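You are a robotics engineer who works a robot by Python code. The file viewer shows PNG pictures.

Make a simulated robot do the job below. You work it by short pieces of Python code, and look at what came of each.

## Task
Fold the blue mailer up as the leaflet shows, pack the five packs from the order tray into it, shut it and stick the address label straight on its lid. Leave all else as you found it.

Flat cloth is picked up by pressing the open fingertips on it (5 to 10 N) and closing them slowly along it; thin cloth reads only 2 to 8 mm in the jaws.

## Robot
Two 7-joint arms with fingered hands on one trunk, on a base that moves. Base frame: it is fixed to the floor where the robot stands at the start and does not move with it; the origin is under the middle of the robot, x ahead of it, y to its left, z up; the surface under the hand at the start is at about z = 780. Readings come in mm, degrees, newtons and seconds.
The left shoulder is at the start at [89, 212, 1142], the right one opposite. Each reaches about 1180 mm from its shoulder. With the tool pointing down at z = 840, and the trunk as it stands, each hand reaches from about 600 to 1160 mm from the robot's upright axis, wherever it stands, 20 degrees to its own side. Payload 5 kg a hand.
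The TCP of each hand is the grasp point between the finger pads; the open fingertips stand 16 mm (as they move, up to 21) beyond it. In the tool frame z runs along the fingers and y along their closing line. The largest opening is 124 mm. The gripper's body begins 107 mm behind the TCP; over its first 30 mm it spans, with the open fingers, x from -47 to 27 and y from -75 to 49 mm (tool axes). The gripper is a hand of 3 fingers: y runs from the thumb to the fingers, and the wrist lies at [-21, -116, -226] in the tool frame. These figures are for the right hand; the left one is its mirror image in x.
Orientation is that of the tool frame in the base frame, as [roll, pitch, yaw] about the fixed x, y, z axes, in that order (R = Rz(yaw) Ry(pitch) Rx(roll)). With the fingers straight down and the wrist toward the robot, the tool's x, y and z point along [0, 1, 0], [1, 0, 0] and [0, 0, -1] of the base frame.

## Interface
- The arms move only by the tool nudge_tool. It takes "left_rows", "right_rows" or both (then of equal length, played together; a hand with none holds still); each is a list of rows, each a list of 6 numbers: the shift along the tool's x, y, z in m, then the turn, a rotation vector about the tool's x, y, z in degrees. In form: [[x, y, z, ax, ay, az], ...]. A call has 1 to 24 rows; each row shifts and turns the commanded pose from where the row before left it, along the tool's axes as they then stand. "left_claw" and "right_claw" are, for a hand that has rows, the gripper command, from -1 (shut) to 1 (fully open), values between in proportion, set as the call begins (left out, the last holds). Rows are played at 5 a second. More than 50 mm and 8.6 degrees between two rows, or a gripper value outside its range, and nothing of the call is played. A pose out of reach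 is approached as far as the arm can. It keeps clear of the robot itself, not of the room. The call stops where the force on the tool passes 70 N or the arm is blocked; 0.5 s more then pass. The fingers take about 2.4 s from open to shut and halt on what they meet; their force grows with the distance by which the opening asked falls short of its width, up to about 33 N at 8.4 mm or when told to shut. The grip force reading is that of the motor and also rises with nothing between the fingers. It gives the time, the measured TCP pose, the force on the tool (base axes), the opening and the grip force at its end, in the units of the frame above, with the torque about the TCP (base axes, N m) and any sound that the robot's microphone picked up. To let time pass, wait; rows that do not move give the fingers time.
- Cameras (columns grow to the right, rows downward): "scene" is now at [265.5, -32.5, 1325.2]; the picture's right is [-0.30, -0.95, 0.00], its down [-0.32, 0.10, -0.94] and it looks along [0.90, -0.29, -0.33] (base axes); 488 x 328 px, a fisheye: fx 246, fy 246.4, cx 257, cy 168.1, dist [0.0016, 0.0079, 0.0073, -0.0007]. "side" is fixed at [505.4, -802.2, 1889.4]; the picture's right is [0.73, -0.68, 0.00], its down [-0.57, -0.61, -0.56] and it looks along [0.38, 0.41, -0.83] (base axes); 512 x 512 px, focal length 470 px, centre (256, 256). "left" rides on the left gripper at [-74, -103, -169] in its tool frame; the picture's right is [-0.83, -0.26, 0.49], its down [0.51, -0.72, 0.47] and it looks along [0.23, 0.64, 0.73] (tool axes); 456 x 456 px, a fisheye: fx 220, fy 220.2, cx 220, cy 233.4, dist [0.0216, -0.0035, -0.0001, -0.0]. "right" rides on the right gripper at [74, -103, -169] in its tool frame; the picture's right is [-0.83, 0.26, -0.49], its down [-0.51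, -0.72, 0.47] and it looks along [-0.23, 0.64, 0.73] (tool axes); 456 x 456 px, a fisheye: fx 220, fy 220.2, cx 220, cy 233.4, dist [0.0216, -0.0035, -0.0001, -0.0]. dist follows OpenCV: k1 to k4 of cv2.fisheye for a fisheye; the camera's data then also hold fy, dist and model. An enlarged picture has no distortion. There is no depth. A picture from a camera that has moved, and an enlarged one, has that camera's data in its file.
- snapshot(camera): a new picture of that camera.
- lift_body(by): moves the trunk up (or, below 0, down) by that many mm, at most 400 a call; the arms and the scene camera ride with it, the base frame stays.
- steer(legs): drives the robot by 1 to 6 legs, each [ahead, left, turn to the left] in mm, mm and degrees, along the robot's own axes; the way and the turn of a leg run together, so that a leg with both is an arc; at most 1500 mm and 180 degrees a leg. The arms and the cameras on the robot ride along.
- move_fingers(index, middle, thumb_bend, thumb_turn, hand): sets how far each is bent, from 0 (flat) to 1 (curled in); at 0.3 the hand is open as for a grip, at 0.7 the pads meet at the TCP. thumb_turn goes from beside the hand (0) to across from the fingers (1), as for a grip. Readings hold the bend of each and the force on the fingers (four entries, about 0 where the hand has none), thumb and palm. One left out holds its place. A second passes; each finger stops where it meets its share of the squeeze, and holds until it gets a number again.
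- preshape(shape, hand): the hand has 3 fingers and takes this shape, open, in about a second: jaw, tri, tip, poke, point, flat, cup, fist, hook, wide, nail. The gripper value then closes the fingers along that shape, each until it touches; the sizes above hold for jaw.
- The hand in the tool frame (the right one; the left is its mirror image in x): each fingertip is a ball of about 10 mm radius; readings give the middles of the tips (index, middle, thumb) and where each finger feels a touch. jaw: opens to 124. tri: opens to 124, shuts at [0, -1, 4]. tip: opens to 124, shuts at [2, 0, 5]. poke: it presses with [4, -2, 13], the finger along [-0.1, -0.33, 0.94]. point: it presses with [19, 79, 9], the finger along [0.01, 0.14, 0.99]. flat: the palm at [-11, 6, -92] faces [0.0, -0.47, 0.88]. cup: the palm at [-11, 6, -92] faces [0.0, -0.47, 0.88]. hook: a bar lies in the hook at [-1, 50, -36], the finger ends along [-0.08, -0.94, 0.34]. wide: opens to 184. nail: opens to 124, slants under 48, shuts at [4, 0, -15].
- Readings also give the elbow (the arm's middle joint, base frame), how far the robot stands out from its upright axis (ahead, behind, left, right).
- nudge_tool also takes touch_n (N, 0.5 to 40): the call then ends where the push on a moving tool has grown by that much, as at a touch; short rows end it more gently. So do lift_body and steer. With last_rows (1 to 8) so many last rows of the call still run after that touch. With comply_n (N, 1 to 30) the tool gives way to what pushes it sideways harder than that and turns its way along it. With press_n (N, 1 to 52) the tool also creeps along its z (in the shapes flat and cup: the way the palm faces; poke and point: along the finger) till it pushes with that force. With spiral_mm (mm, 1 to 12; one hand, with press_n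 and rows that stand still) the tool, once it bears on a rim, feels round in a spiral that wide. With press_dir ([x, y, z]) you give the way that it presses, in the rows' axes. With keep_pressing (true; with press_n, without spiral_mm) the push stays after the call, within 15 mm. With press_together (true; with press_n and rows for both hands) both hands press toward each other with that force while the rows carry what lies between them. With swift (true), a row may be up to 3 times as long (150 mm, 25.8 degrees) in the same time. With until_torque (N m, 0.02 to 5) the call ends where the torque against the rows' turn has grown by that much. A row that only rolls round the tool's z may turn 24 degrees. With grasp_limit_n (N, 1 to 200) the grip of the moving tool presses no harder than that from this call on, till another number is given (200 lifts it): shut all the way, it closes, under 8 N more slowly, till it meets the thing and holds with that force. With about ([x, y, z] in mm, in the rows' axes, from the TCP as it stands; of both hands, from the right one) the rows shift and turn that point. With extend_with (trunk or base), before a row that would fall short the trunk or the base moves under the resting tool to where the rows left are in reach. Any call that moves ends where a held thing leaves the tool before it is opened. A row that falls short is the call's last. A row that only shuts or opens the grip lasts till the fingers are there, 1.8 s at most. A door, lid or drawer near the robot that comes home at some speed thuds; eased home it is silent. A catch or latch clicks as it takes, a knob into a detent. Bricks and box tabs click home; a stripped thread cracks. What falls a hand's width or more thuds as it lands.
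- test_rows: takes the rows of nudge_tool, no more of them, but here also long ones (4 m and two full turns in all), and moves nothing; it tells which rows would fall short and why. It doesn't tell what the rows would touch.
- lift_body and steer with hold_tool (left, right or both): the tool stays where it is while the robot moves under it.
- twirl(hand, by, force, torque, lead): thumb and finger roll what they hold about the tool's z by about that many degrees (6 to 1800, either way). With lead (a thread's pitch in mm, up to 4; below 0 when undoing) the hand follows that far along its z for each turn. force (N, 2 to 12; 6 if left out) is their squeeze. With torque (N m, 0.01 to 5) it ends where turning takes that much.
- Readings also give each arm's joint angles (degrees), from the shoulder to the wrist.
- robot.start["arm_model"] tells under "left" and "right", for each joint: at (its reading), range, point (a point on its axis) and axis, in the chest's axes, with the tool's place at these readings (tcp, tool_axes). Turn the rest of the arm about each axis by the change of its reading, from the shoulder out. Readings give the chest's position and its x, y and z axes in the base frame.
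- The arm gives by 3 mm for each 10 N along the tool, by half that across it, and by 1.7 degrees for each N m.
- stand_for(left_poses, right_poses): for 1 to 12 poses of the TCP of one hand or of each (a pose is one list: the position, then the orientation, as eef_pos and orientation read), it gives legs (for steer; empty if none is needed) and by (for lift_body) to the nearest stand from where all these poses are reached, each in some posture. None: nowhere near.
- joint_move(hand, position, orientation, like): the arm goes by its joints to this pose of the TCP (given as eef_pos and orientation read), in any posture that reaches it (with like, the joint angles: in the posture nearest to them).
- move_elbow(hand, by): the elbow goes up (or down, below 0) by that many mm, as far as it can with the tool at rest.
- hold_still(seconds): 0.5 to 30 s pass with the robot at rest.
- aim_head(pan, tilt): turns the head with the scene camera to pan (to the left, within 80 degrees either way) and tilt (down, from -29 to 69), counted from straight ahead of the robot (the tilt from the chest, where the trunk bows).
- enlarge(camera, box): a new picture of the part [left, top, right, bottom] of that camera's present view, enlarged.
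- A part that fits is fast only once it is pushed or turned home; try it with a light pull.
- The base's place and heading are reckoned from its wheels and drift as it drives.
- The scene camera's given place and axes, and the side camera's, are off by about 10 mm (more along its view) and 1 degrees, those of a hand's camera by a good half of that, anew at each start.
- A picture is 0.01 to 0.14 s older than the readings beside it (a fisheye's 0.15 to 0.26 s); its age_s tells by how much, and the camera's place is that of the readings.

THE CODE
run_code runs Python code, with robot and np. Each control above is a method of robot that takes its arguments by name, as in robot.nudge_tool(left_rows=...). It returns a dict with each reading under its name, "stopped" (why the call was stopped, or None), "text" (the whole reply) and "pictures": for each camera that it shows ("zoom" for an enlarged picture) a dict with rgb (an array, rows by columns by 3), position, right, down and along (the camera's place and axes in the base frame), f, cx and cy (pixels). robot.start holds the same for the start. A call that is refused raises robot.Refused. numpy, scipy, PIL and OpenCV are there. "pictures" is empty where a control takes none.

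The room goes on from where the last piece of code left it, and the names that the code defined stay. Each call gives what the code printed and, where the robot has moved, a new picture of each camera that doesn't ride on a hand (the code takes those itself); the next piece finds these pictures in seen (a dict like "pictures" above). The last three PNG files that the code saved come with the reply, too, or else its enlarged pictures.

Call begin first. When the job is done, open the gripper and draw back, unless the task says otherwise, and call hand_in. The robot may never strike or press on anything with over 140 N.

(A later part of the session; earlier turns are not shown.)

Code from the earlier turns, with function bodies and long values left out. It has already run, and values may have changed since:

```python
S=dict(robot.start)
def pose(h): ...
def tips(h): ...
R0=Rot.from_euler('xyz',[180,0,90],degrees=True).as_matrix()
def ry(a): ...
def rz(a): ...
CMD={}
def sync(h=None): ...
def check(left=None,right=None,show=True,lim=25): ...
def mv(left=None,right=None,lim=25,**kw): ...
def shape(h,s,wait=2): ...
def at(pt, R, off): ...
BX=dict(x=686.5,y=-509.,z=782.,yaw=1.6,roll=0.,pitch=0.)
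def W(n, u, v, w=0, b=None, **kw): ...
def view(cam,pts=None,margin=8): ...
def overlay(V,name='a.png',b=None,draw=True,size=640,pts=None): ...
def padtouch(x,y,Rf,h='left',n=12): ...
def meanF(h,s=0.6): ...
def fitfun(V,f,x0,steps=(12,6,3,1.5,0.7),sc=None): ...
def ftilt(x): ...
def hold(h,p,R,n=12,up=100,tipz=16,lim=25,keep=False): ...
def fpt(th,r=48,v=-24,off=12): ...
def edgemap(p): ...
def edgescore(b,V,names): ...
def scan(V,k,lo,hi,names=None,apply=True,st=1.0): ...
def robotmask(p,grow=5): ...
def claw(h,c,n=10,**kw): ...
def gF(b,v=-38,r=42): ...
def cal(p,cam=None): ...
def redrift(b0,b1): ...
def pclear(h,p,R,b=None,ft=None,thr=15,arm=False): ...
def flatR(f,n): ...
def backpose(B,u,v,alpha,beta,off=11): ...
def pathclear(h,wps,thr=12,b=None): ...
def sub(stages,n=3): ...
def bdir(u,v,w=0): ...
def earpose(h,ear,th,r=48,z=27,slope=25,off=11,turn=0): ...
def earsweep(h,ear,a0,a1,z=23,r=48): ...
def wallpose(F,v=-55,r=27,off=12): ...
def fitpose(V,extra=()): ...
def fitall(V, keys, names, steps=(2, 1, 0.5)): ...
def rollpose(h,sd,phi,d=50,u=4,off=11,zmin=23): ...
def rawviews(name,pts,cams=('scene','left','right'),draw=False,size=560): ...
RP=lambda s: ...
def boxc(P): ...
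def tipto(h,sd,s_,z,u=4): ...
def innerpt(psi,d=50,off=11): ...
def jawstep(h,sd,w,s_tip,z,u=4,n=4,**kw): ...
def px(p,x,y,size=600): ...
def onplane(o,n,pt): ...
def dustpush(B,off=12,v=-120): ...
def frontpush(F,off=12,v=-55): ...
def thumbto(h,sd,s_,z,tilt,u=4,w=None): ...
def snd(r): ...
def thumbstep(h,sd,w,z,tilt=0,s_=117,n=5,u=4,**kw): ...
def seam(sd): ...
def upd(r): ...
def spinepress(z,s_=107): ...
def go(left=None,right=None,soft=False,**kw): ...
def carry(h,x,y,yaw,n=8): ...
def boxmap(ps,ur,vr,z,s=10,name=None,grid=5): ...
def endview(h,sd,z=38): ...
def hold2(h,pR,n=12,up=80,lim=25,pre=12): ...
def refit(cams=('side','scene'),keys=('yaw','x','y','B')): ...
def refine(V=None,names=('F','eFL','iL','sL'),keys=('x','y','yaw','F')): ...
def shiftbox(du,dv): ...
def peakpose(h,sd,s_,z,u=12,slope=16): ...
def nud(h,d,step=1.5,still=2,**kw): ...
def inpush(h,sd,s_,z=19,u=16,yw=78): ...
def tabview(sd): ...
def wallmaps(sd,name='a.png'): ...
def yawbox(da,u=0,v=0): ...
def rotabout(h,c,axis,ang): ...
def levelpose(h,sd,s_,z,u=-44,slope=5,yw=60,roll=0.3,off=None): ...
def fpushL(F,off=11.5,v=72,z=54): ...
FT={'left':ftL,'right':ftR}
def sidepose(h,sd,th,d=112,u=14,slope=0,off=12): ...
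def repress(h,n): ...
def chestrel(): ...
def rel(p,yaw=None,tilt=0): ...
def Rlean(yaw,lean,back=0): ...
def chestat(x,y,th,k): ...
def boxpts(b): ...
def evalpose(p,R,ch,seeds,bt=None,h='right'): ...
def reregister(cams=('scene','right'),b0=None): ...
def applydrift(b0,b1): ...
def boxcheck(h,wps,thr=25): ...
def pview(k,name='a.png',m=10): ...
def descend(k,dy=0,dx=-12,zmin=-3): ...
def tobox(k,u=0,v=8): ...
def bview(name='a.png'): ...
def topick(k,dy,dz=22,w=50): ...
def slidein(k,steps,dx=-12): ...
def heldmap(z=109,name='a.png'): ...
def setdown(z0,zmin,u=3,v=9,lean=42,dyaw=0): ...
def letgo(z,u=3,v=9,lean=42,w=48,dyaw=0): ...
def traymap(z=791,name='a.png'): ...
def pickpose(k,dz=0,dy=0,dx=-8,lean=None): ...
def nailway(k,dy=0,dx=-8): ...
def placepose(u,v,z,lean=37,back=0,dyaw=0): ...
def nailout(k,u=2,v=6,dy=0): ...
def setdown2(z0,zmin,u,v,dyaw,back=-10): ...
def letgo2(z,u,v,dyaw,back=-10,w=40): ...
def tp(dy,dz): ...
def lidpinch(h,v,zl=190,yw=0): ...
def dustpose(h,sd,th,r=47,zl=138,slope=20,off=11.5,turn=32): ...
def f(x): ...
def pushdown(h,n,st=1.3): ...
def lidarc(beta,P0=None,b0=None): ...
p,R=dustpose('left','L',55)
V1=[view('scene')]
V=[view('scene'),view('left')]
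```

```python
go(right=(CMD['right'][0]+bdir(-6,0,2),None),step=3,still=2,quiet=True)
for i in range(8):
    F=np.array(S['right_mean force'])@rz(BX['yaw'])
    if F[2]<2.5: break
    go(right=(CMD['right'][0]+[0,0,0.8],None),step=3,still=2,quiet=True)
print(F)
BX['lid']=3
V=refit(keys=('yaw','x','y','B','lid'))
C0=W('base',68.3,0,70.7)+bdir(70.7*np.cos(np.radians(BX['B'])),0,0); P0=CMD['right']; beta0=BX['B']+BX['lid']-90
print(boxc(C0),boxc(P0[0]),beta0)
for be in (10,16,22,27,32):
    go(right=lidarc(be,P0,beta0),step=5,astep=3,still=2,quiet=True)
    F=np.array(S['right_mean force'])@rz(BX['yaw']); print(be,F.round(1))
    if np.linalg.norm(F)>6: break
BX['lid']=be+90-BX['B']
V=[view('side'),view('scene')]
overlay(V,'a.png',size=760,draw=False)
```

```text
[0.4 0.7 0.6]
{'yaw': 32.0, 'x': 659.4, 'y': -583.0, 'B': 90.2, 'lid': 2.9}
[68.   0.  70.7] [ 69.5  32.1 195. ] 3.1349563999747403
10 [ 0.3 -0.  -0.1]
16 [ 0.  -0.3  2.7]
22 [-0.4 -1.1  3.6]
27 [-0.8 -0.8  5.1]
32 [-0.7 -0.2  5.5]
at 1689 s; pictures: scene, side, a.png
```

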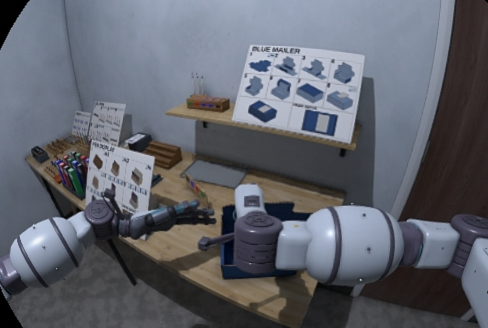

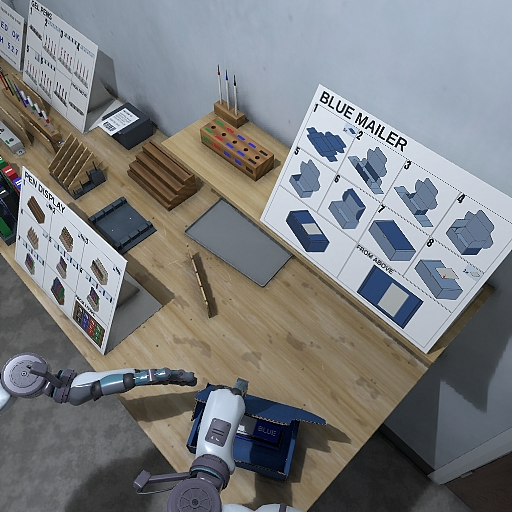

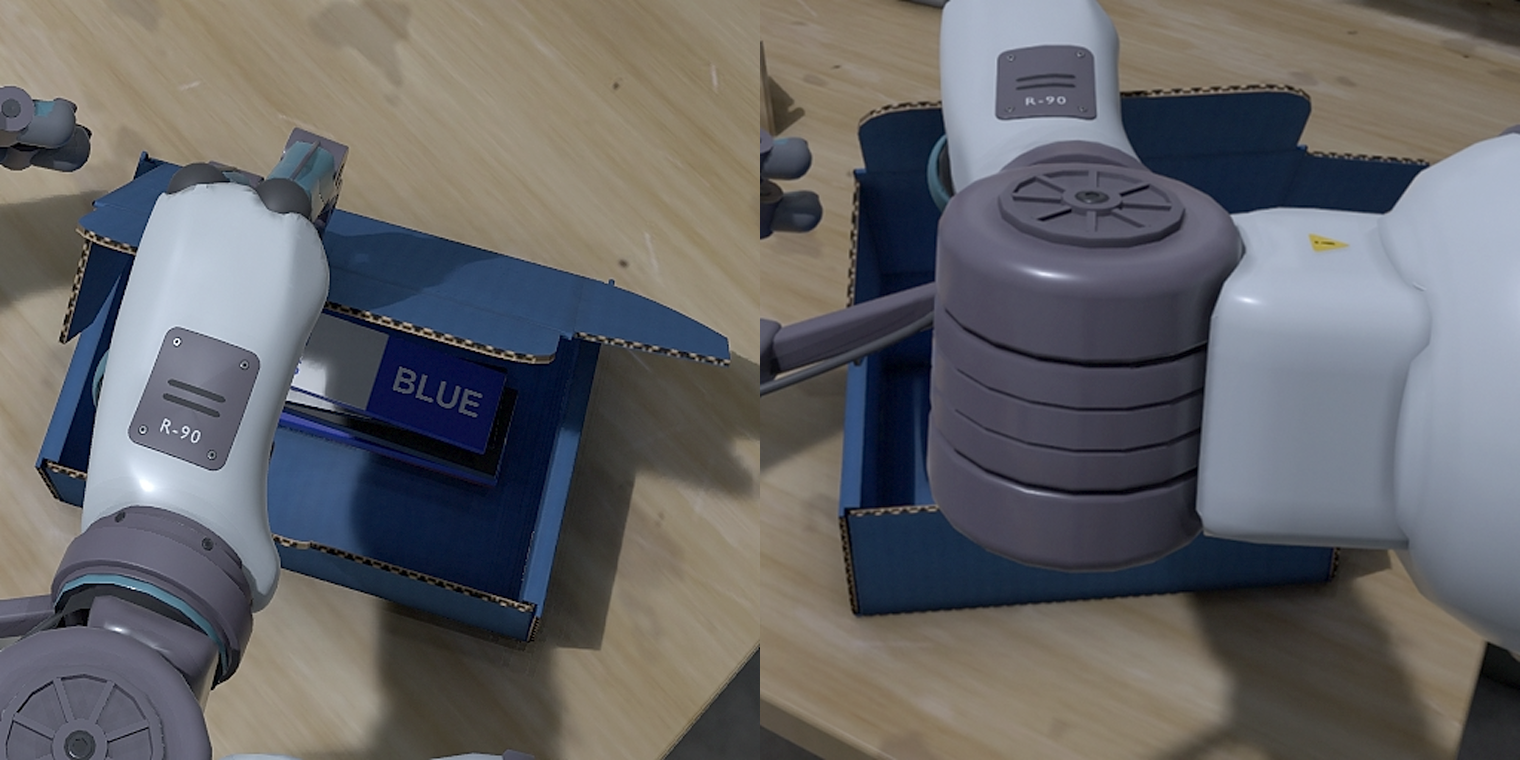

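```python
pts=[W('base',u,v,z) for u in(-10,70) for v in(80,115) for z in(55,130)]
Z=rawviews('a.png',pts,cams=('scene','right','side'),size=590)
Z2=rawviews('b.png',pts,cams=('left',),size=700)
```

```text
at 1689 s; pictures: a.png, b.png
```

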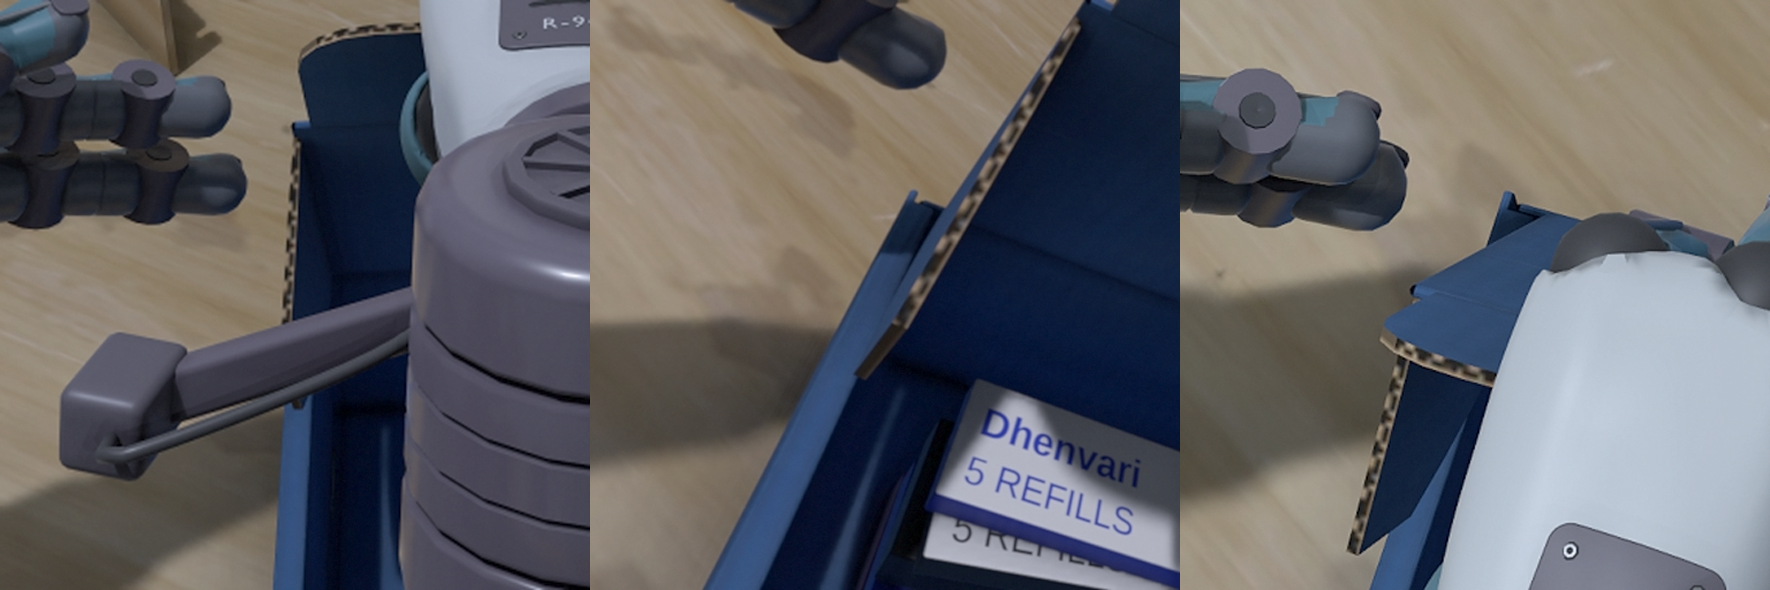

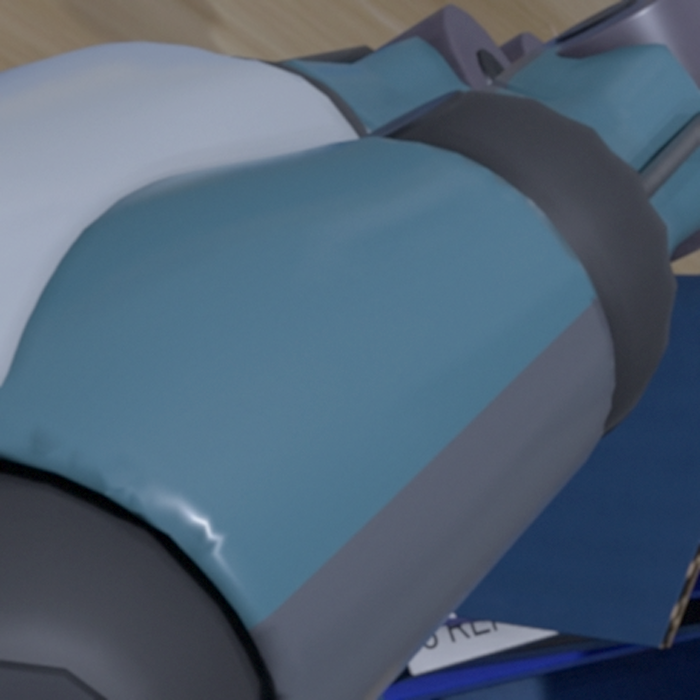

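```python
def lidF(h,be,s=1.5):
    upd(robot.hold_still(seconds=s)); F=np.array(S[h+'_contact_force']); T=np.array(S[h+'_contact_torque']) if h+'_contact_torque' in S else None
    Fb=F@rz(BX['yaw']); b=np.radians(be)
    M=np.cross((pose(h)[0]-C0)/1000,F)+(T if T is not None else 0)
    print(be,'F',Fb.round(1),'radial',round(-np.sin(b)*Fb[0]+np.cos(b)*Fb[2],1),'perp',round(np.cos(b)*Fb[0]+np.sin(b)*Fb[2],1),'M crease',(M@rz(BX['yaw'])).round(2))
print([k for k in S if k.startswith('right')])
lidF('right',32)
P1=(P0[0]+[0,0,1.2],P0[1])
for be in (32,35,38):
    go(right=lidarc(be,P1,beta0),step=5,astep=3,quiet=True); lidF('right',be)
```

```text
['right_eef_pos', 'right_orientation', 'right_contact_force', 'right_torque', 'right_width', 'right_grip_force', 'right_shape', 'right_bend', 'right_finger forces', 'right_fingertips', 'right_joint angles', 'right_elbow', 'right_mean force', 'right hand out of reach, approached as far as the arm can', "right joints allow a turn about the tool's z of", 'right_touch']
32 F [-0.4 -0.8  5.6] radial 5.0 perp 2.6 M crease [0.3 0.3 0.1]
32 F [-1.3  0.1  5. ] radial 4.9 perp 1.5 M crease [0.2 0.1 0. ]
35 F [-0.8 -0.9  4. ] radial 3.7 perp 1.6 M crease [0.2 0.2 0.1]
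38 F [-0.4 -1.   5.3] radial 4.4 perp 2.9 M crease [0.3 0.3 0.1]
at 1697 s; pictures: scene, side
```

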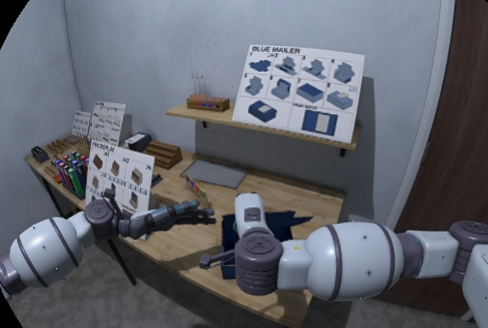

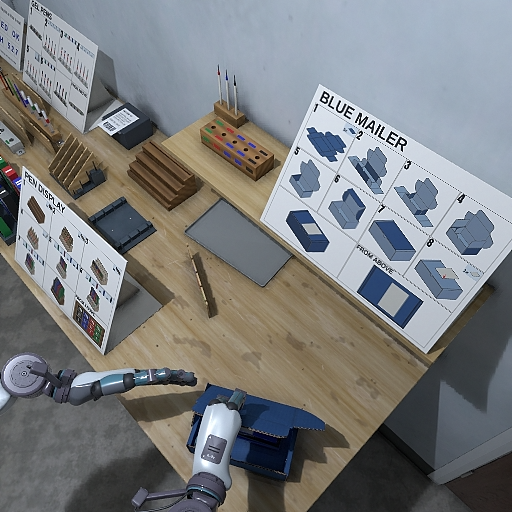

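```python
BX['lid']=38+90-BX['B']
pts=[W('base',u,v,z) for u in(-10,70) for v in(80,115) for z in(55,130)]
Z=rawviews('a.png',pts,cams=('scene','right','side'),size=590)
overlay(Z,'b.png',size=590)
```

```text
at 1697 s; pictures: a.png, b.png
```

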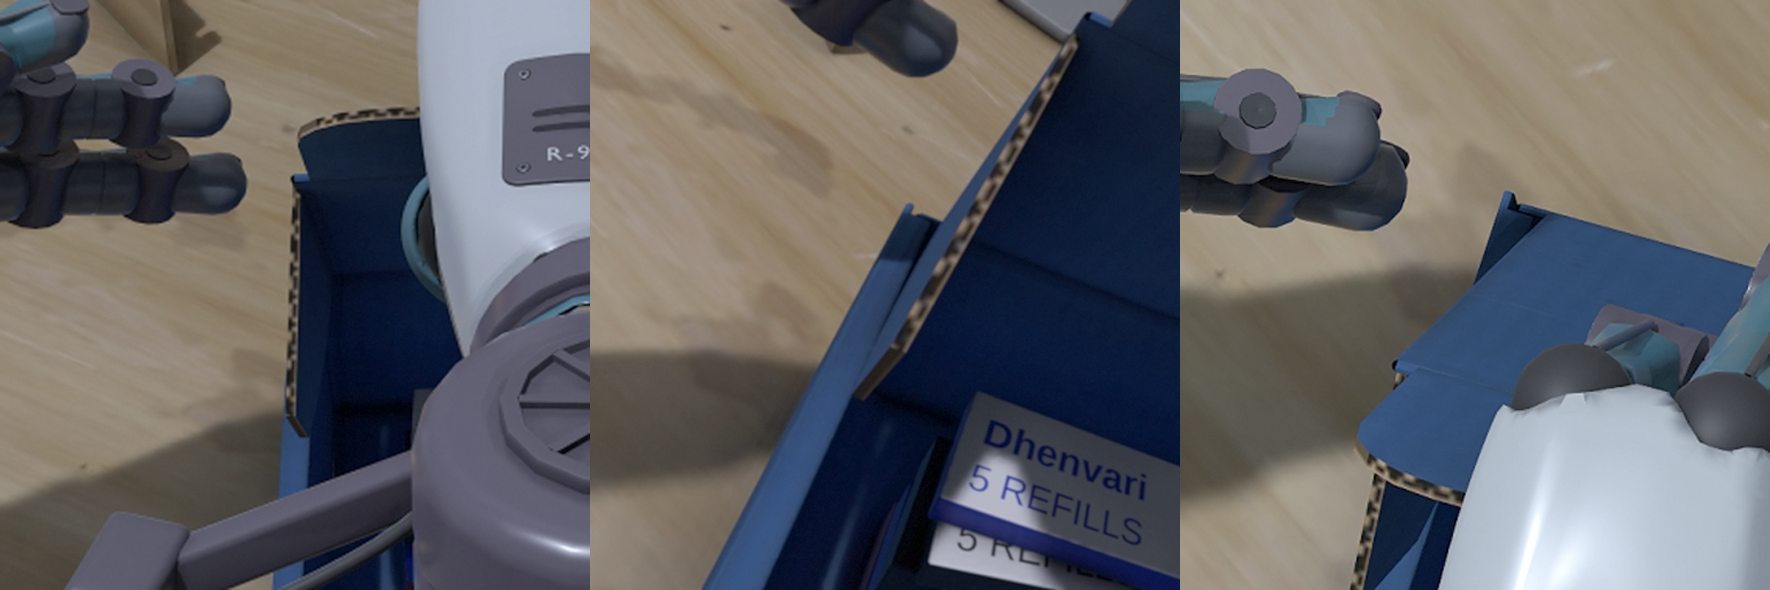

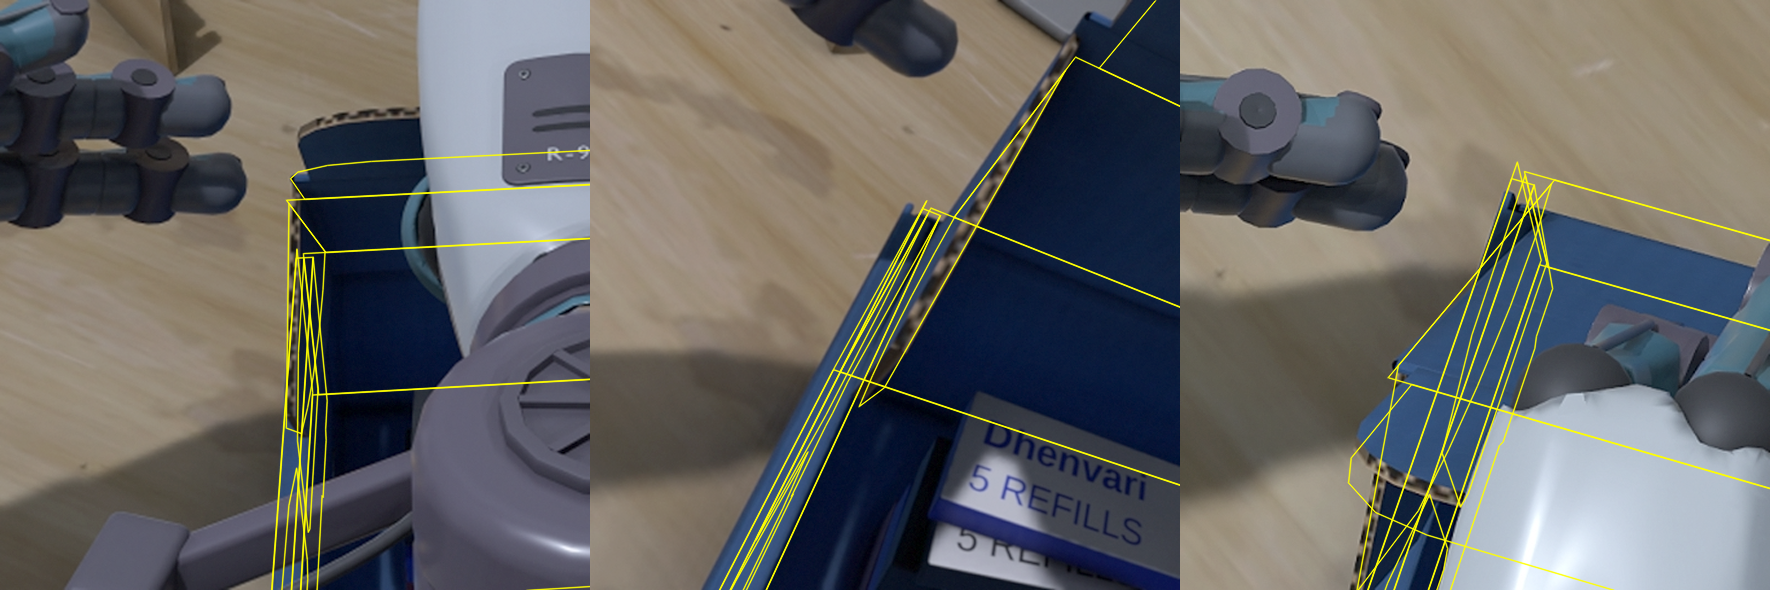

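```python
BX['lid']=32; p=np.array([BX['x'],BX['y'],0])+bdir(-7,0,0); BX['x'],BX['y']=p[0],p[1]
V=refit(keys=('yaw','x','y','B','lid'))
overlay(V,'a.png',size=760)
print(boxc(tips('right')).round(0))
```

```text
{'yaw': 32.9, 'x': 655.4, 'y': -588.6, 'B': 90.5, 'lid': 32.9}
[[  9.  44. 175.]
 [  9.  21. 177.]
 [ -6.  38. 167.]]
at 1697 s; pictures: a.png
```

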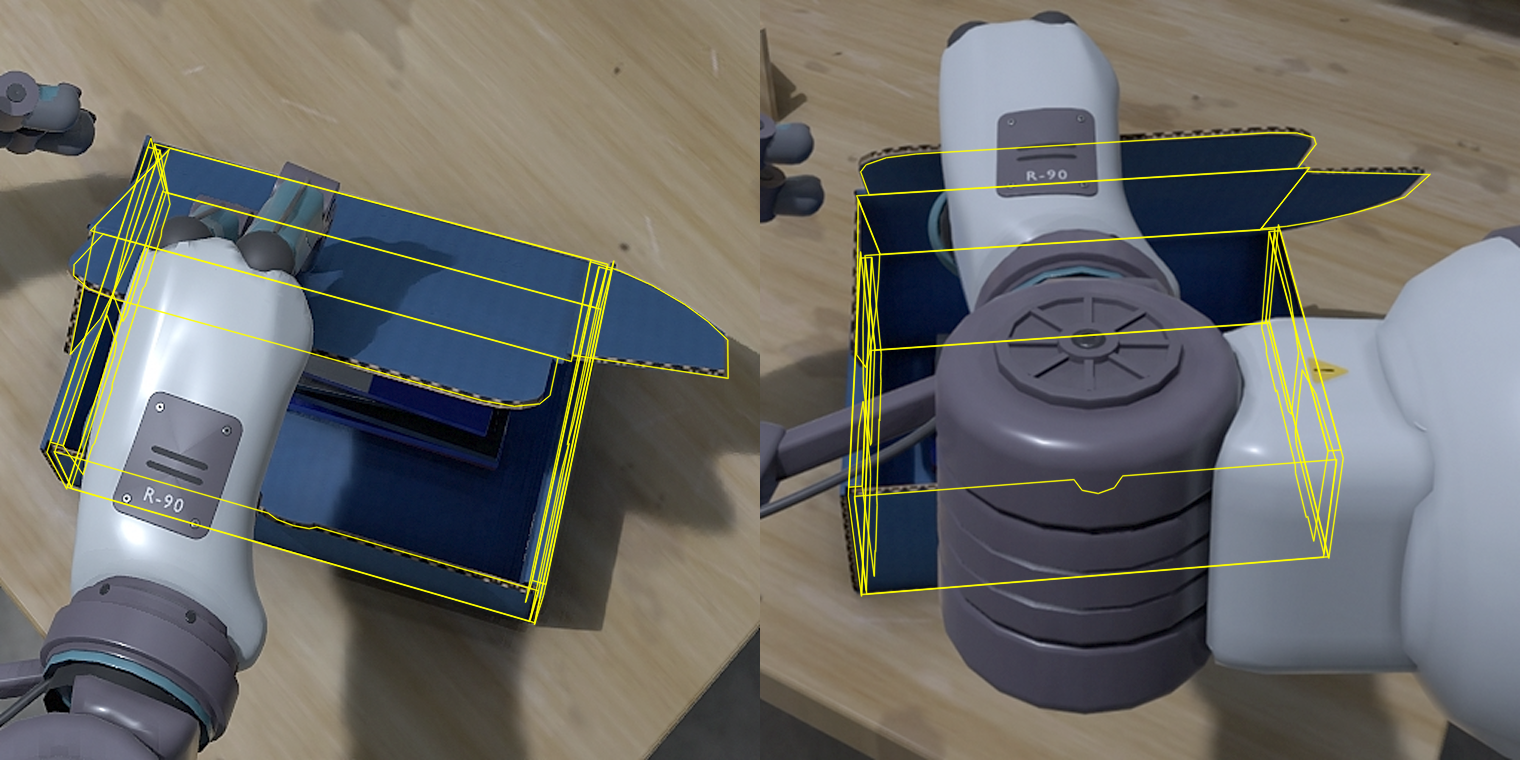

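```python
sync('right')
C0=W('B',139,0,0); P0=CMD['right']; beta0=BX['B']+BX['lid']-90
print(boxc(C0),beta0)
# back to ~3 deg, hand upright again
def lidback(be):
    p,R=lidarc(be,P0,beta0); k=(beta0-be)/(beta0-3)
    Rup=rz(BX['yaw'])@ry(-3)@R0
    return (p,R)
for be in (27,20,13,7,3):
    go(right=lidarc(be,P0,beta0),step=6,astep=4,quiet=True); lidF('right',be,0.5)
print(CMD['right'][1].round(2))
BX['lid']=3
V=refit(keys=('yaw','x','y','lid')); overlay(V,'a.png',size=700)
```

```text
[67.6  0.  70.7] 33.45509481547208
27 F [-1.2  0.2  4.6] radial 4.6 perp 1.0 M crease [0.1 0.1 0. ]
20 F [-1.1 -2.1  3.5] radial 3.7 perp 0.1 M crease [ 0.4 -0.   0.1]
13 F [-1.7 -0.4  3.2] radial 3.5 perp -0.9 M crease [ 0.2 -0.1  0.1]
7 F [-1.  -2.   2.4] radial 2.5 perp -0.7 M crease [ 0.3 -0.1  0.1]
3 F [-0.9 -0.7  3.4] radial 3.4 perp -0.8 M crease [ 0.2 -0.1  0. ]
[[-0.5  0.9  0.1]
 [ 0.9  0.5  0.1]
 [ 0.   0.1 -1. ]]
{'yaw': 32.7, 'x': 660.1, 'y': -583.7, 'lid': 5.4}
at 1705 s; pictures: scene, side, a.png
```

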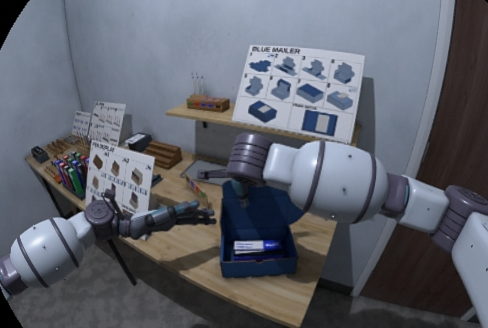

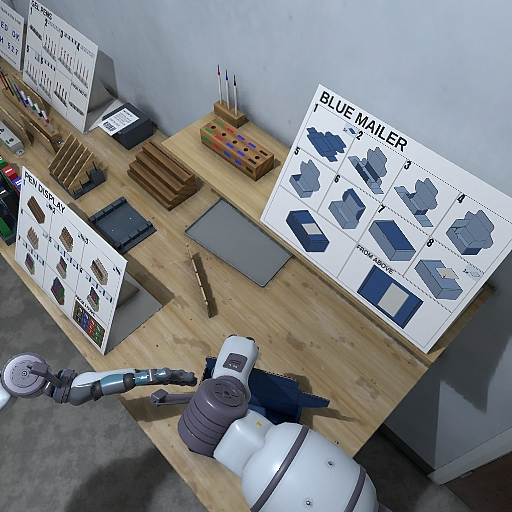

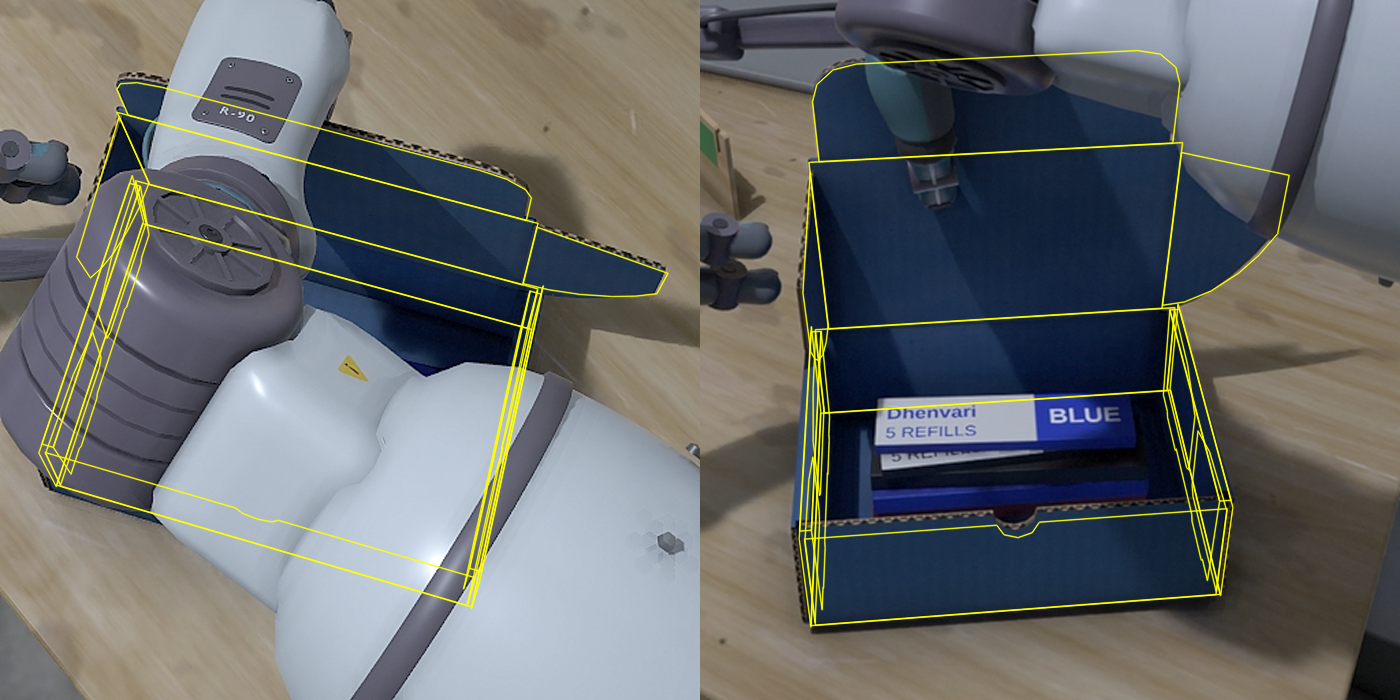

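```python
go(right=lidarc(9,(P0[0]+bdir(-0.5,0,0.8),P0[1]),beta0),step=3,astep=3,quiet=True); lidF('right',9,0.5)
claw('right',-1+2*36/124,n=8)
p,R=CMD['right']
go(right=(p-R[:,2]*112,R),step=15,quiet=True)
BX['lid']=9
V=refit(keys=('yaw','x','y','B','lid','dL')); overlay(V,'a.png',size=700)
```

```text
9 F [-0.5 -0.3  1.1] radial 1.2 perp -0.3 M crease [ 0.1 -0.1  0. ]
right claw -0.4193548387096774 w 36.7 grip 0.0 [[8.0, 28.1, 4.7], [-15.7, 26.7, 4.1], [-0.2, -28.3, 3.3]] [0.0, 0.0, 0.1, 0.0, 0.0, 0.0] None
{'yaw': 33.1, 'x': 659.0, 'y': -582.9, 'B': 95.5, 'lid': 7.6, 'dL': 90.8}
at 1712 s; pictures: scene, side, a.png
```

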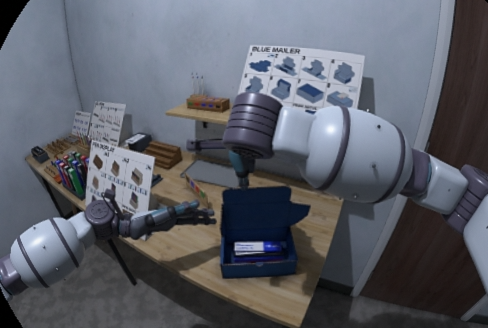

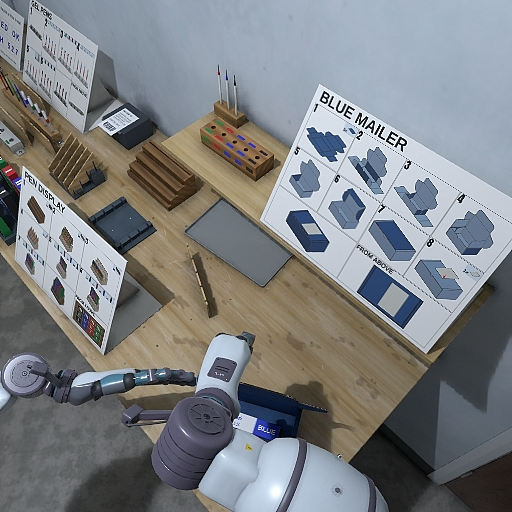

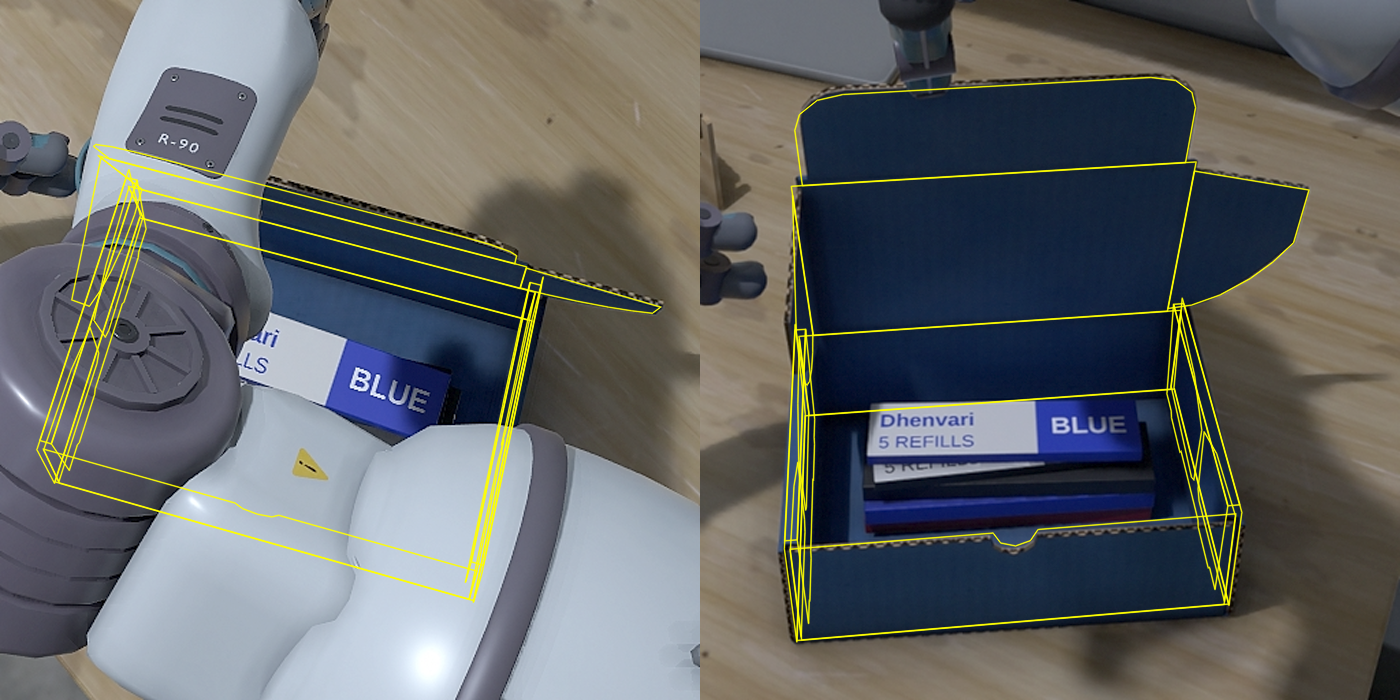

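```python
p,R=CMD['right']
pr=W('base',-40,-250,300); Rr=rz(BX['yaw']+25)@R0
pl=CMD['left']
print(check(left=[(pl[0]+bdir(-30,50,20),pl[1])],right=[(p+[0,0,20],R),(pr,Rr)]))
mv(left=[(pl[0]+bdir(-30,50,20),pl[1])],right=[(p+[0,0,20],R),(pr,Rr)],quiet=True)
BX.update(B=90.5,lid=12,dL=87)
V=refit(keys=('yaw','x','y','B','lid','T','dL','F')); overlay(V,'a.png',size=760)
```

```text
check: every row is in reach {} {'left': (array([ 63.,  65., -50., 103., 139., -52.,  17.]), 0, array([-109., -266., 1091.])), 'right': (array([ 96.,  66., -59., 114.,  76., -70.,  19.]), 0, array([  584., -1330.,  1195.]))}
True
{'yaw': 32.0, 'x': 657.1, 'y': -584.9, 'B': 90.6, 'lid': 13.4, 'T': -0.3, 'dL': 88.9, 'F': 97.4}
at 1715 s; pictures: scene, side, a.png
```

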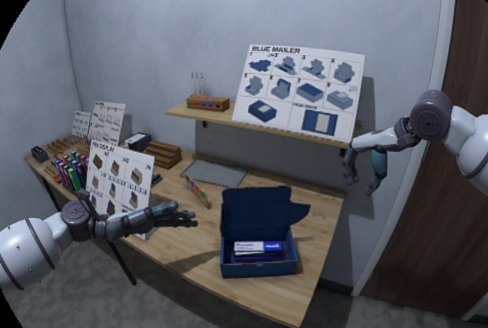

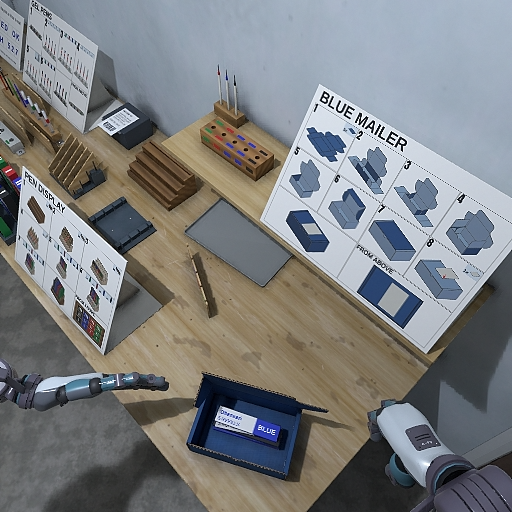

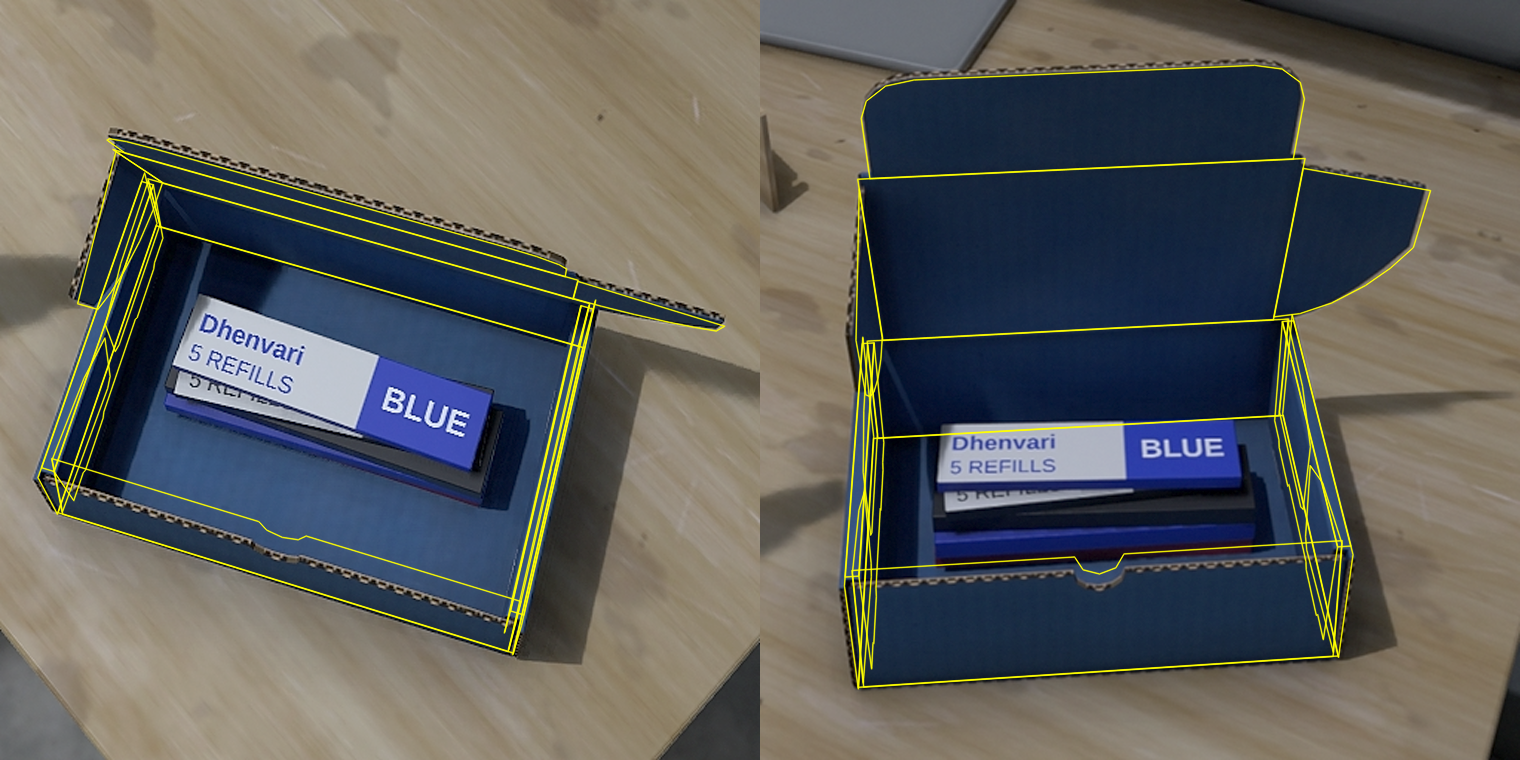

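```python
BX['F']=89.5; BX['T']=0
def lidpinch2(v,a=120,yw=0):
    be=BX['B']+BX['lid']-90
    return at(W('lid',139+a,v,-1.3),rz(BX['yaw'])@ry(-be)@rz(yw)@R0,[0,0,4])
shape('left','jaw',1); claw('left',-1+2*36/124,n=8); shape('right','flat',1)
p,R=lidpinch2(-42)
pl=CMD['left']
wl=[(pl[0]+bdir(-20,20,130),pl[1]),(p-R[:,2]*125+bdir(0,60,0),R),(p-R[:,2]*112,R)]
print(check(left=wl+[(p,R)]))
print(boxcheck('left',wl))
for th in (-30,0,30,60,95):
    pp,RR=dustpose('right','R',th); print(th,pp.round(0),pclear('right',pp,RR,b=dict(BX,dR=max(th+4,0)),ft=FT['right']))
print(S['left_joint angles'],S['right_joint angles'])
```

```text
left jaw [[-9.6, 69.1, 4.2], [15.8, 71.7, 5.0], [-0.4, -73.0, 1.6]]
left claw -0.4193548387096774 w 36.7 grip 0.0 [[-7.2, 26.6, 4.8], [16.0, 28.5, 4.6], [-0.4, -28.6, 2.8]] [0.1, 0.0, 0.0, 0.1, 0.1, 0.1] None
right flat [[16.4, 119.1, -29.8], [-15.5, 131.1, -24.3], [51.8, 69.5, -57.7]]
check: every row is in reach {('both', 'hands'): (71, 'cam', 'cam')} {'left': (array([112.,  25., -96., 108.,  33., -82.,  92.]), 0, array([ 271., -339., 1218.]))}
True
{}
-30 [ 715. -745.  976.] {'dR:middle': 14}
0 [ 704. -767.  971.] {'dR:index': 8, 'dR:middle': 0}
30 [ 683. -779.  964.] {'dR:index': 11, 'dR:middle': 4}
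60 [ 658. -779.  959.] {'dR:index': 9, 'dR:middle': 4}
95 [ 634. -764.  956.] {'dR:index': 5, 'dR:middle': 4}
[66.1, 66.0, -53.5, 103.5, 141.1, -50.8, 16.0] [100.1, 66.6, -64.7, 114.0, 76.8, -66.7, 19.2]
at 1723 s; pictures: scene, side
```

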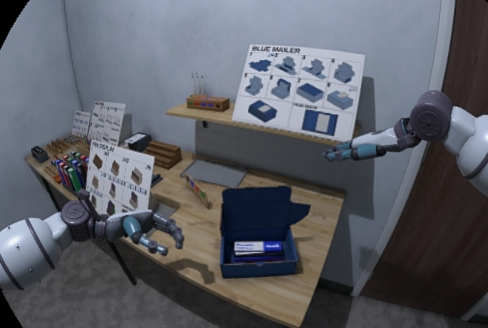

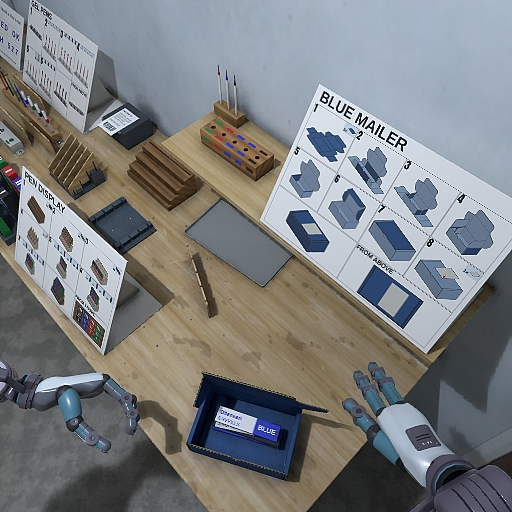

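```python
pp,RR=dustpose('right','R',-30)
wr=[(pp+bdir(-110,-110,60),RR)]
print(check(right=wr), boxcheck('right',wr,thr=60))
mv(right=wr,quiet=True)
mv(left=wl,quiet=True)
V=refit(keys=('yaw','x','y','lid')); overlay(V,'a.png',size=700,pts=tips('left'))
print(boxc(tips('left')).round(0), S['left_joint angles'],S['right_joint angles'],S['right_elbow'])
```

```text
check: every row is in reach {('right', 'shelf'): (74, 'middle')} {'right': (array([ 63.,  74., -46.,  97., 149., -67.,  10.]), 0, array([  509., -1406.,  1141.]))}
True {}
{'yaw': 32.0, 'x': 656.5, 'y': -585.1, 'lid': 13.0}
[[ 39. -47. 302.]
 [ 41. -24. 303.]
 [-15. -40. 291.]] [110.6, 25.3, -81.9, 112.9, 37.0, -93.9, 83.7] [74.4, 75.6, -61.1, 96.5, 154.1, -64.7, 5.2] [516.9, -1408.2, 1170.8]
at 1732 s; pictures: scene, side, a.png
```

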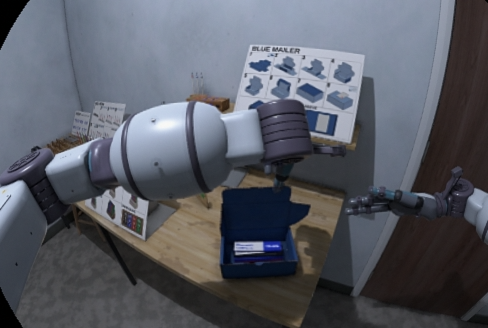

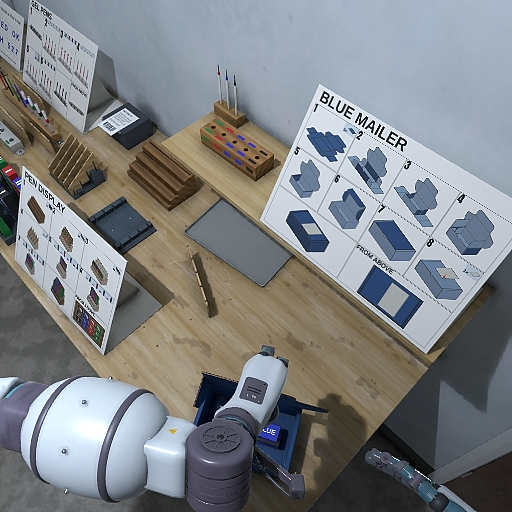

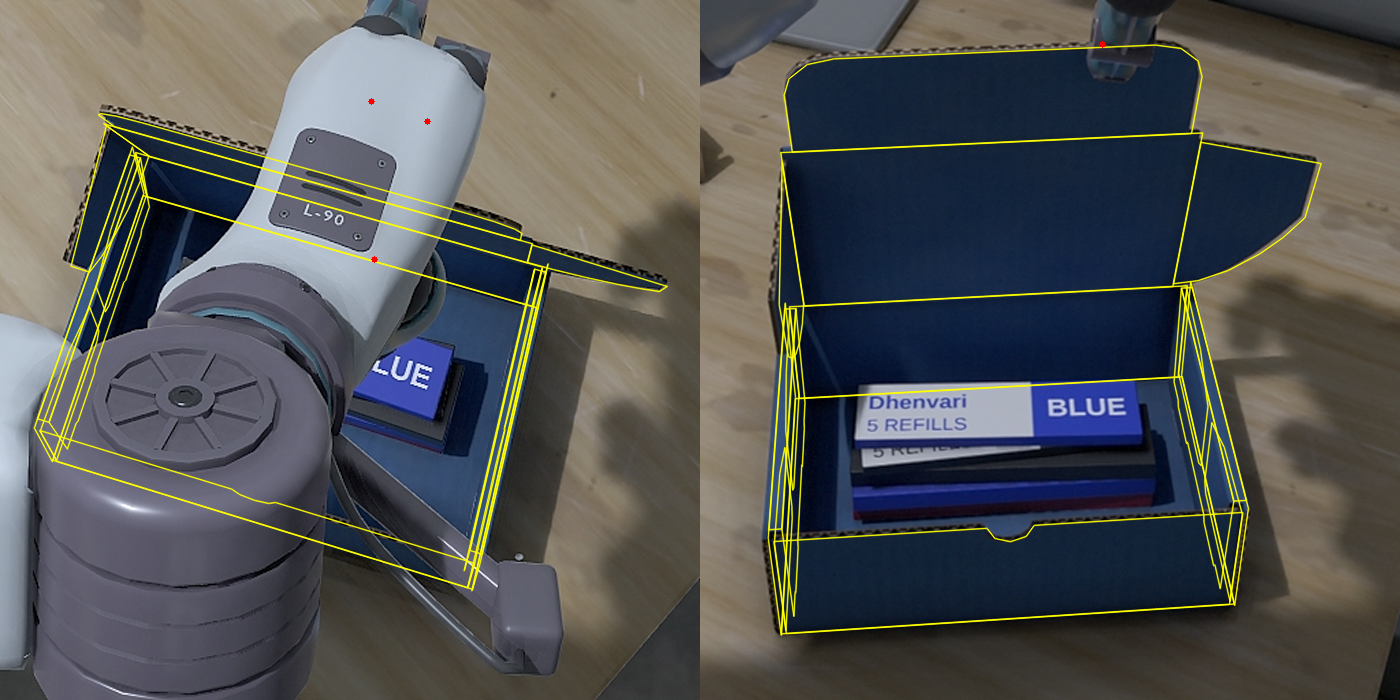

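```python
print([j['range'] for j in robot.start['arm_model']['left']['joints']] if 'joints' in robot.start['arm_model']['left'] else robot.start['arm_model']['left'])
p,R=lidpinch2(-42)
r=go(left=(p,R),step=8,touch_n=5,quiet=True,soft=True); print(r['stopped'],S['left_contact_force'],boxc(tips('left')).round(0))
if not r['stopped']:
    claw('left',-1,n=10,grasp_limit_n=200)
    print(S['left_contact_force'])
V=refit(keys=('yaw','x','y','lid')); overlay(V,'a.png',size=700)
```

```text
{'at': [90.69, 38.57, -36.14, 107.27, 43.25, -98.98, 39.29], 'range': [[-66.0, 170.0], [-23.0, 147.0], [-147.0, 147.0], [2.0, 144.0], [-164.0, 164.0], [-115.0, 115.0], [-172.0, 172.0]], 'point': [[20.0, 127.9, 0.0], [20.0, 211.7, 0.0], [132.2, 301.2, 1.3], [406.9, 493.4, 33.7], [453.0, 421.5, 151.8], [485.9, 233.7, 383.8], [537.7, 233.7, 365.3]], 'axis': [[0.0, -1.0, 0.0], [-0.012, 0.0, 0.9999], [-0.7818, -0.6234, -0.0094], [0.5105, -0.6314, -0.5837], [-0.1097, 0.6254, -0.7725], [-0.2126, -0.774, -0.5964], [-0.9419, -0.0001, 0.3358]], 'slides': [False, False, False, False, False, False, False], 'tcp': [706.7, 212.4, 259.2], 'tool_axes': [[-0.0001, 1.0, 0.0], [0.835, 0.0001, 0.5502], [0.5502, 0.0001, -0.835]]}
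None [-0.3, -0.5, 1.1] [[ 66. -49. 193.]
 [ 68. -26. 193.]
 [ 12. -43. 182.]]
left claw -1 w 0.2 grip 33.3 [[-7.7, 6.9, 4.4], [17.3, 7.1, 4.5], [0.5, -10.0, 2.7]] [17.8, 12.3, 0.0, 0.1, 30.0, 0.0] None
[1.0, 0.1, 0.0]
{'yaw': 33.1, 'x': 655.6, 'y': -585.8, 'lid': 13.7}
at 1741 s; pictures: scene, side, a.png
```

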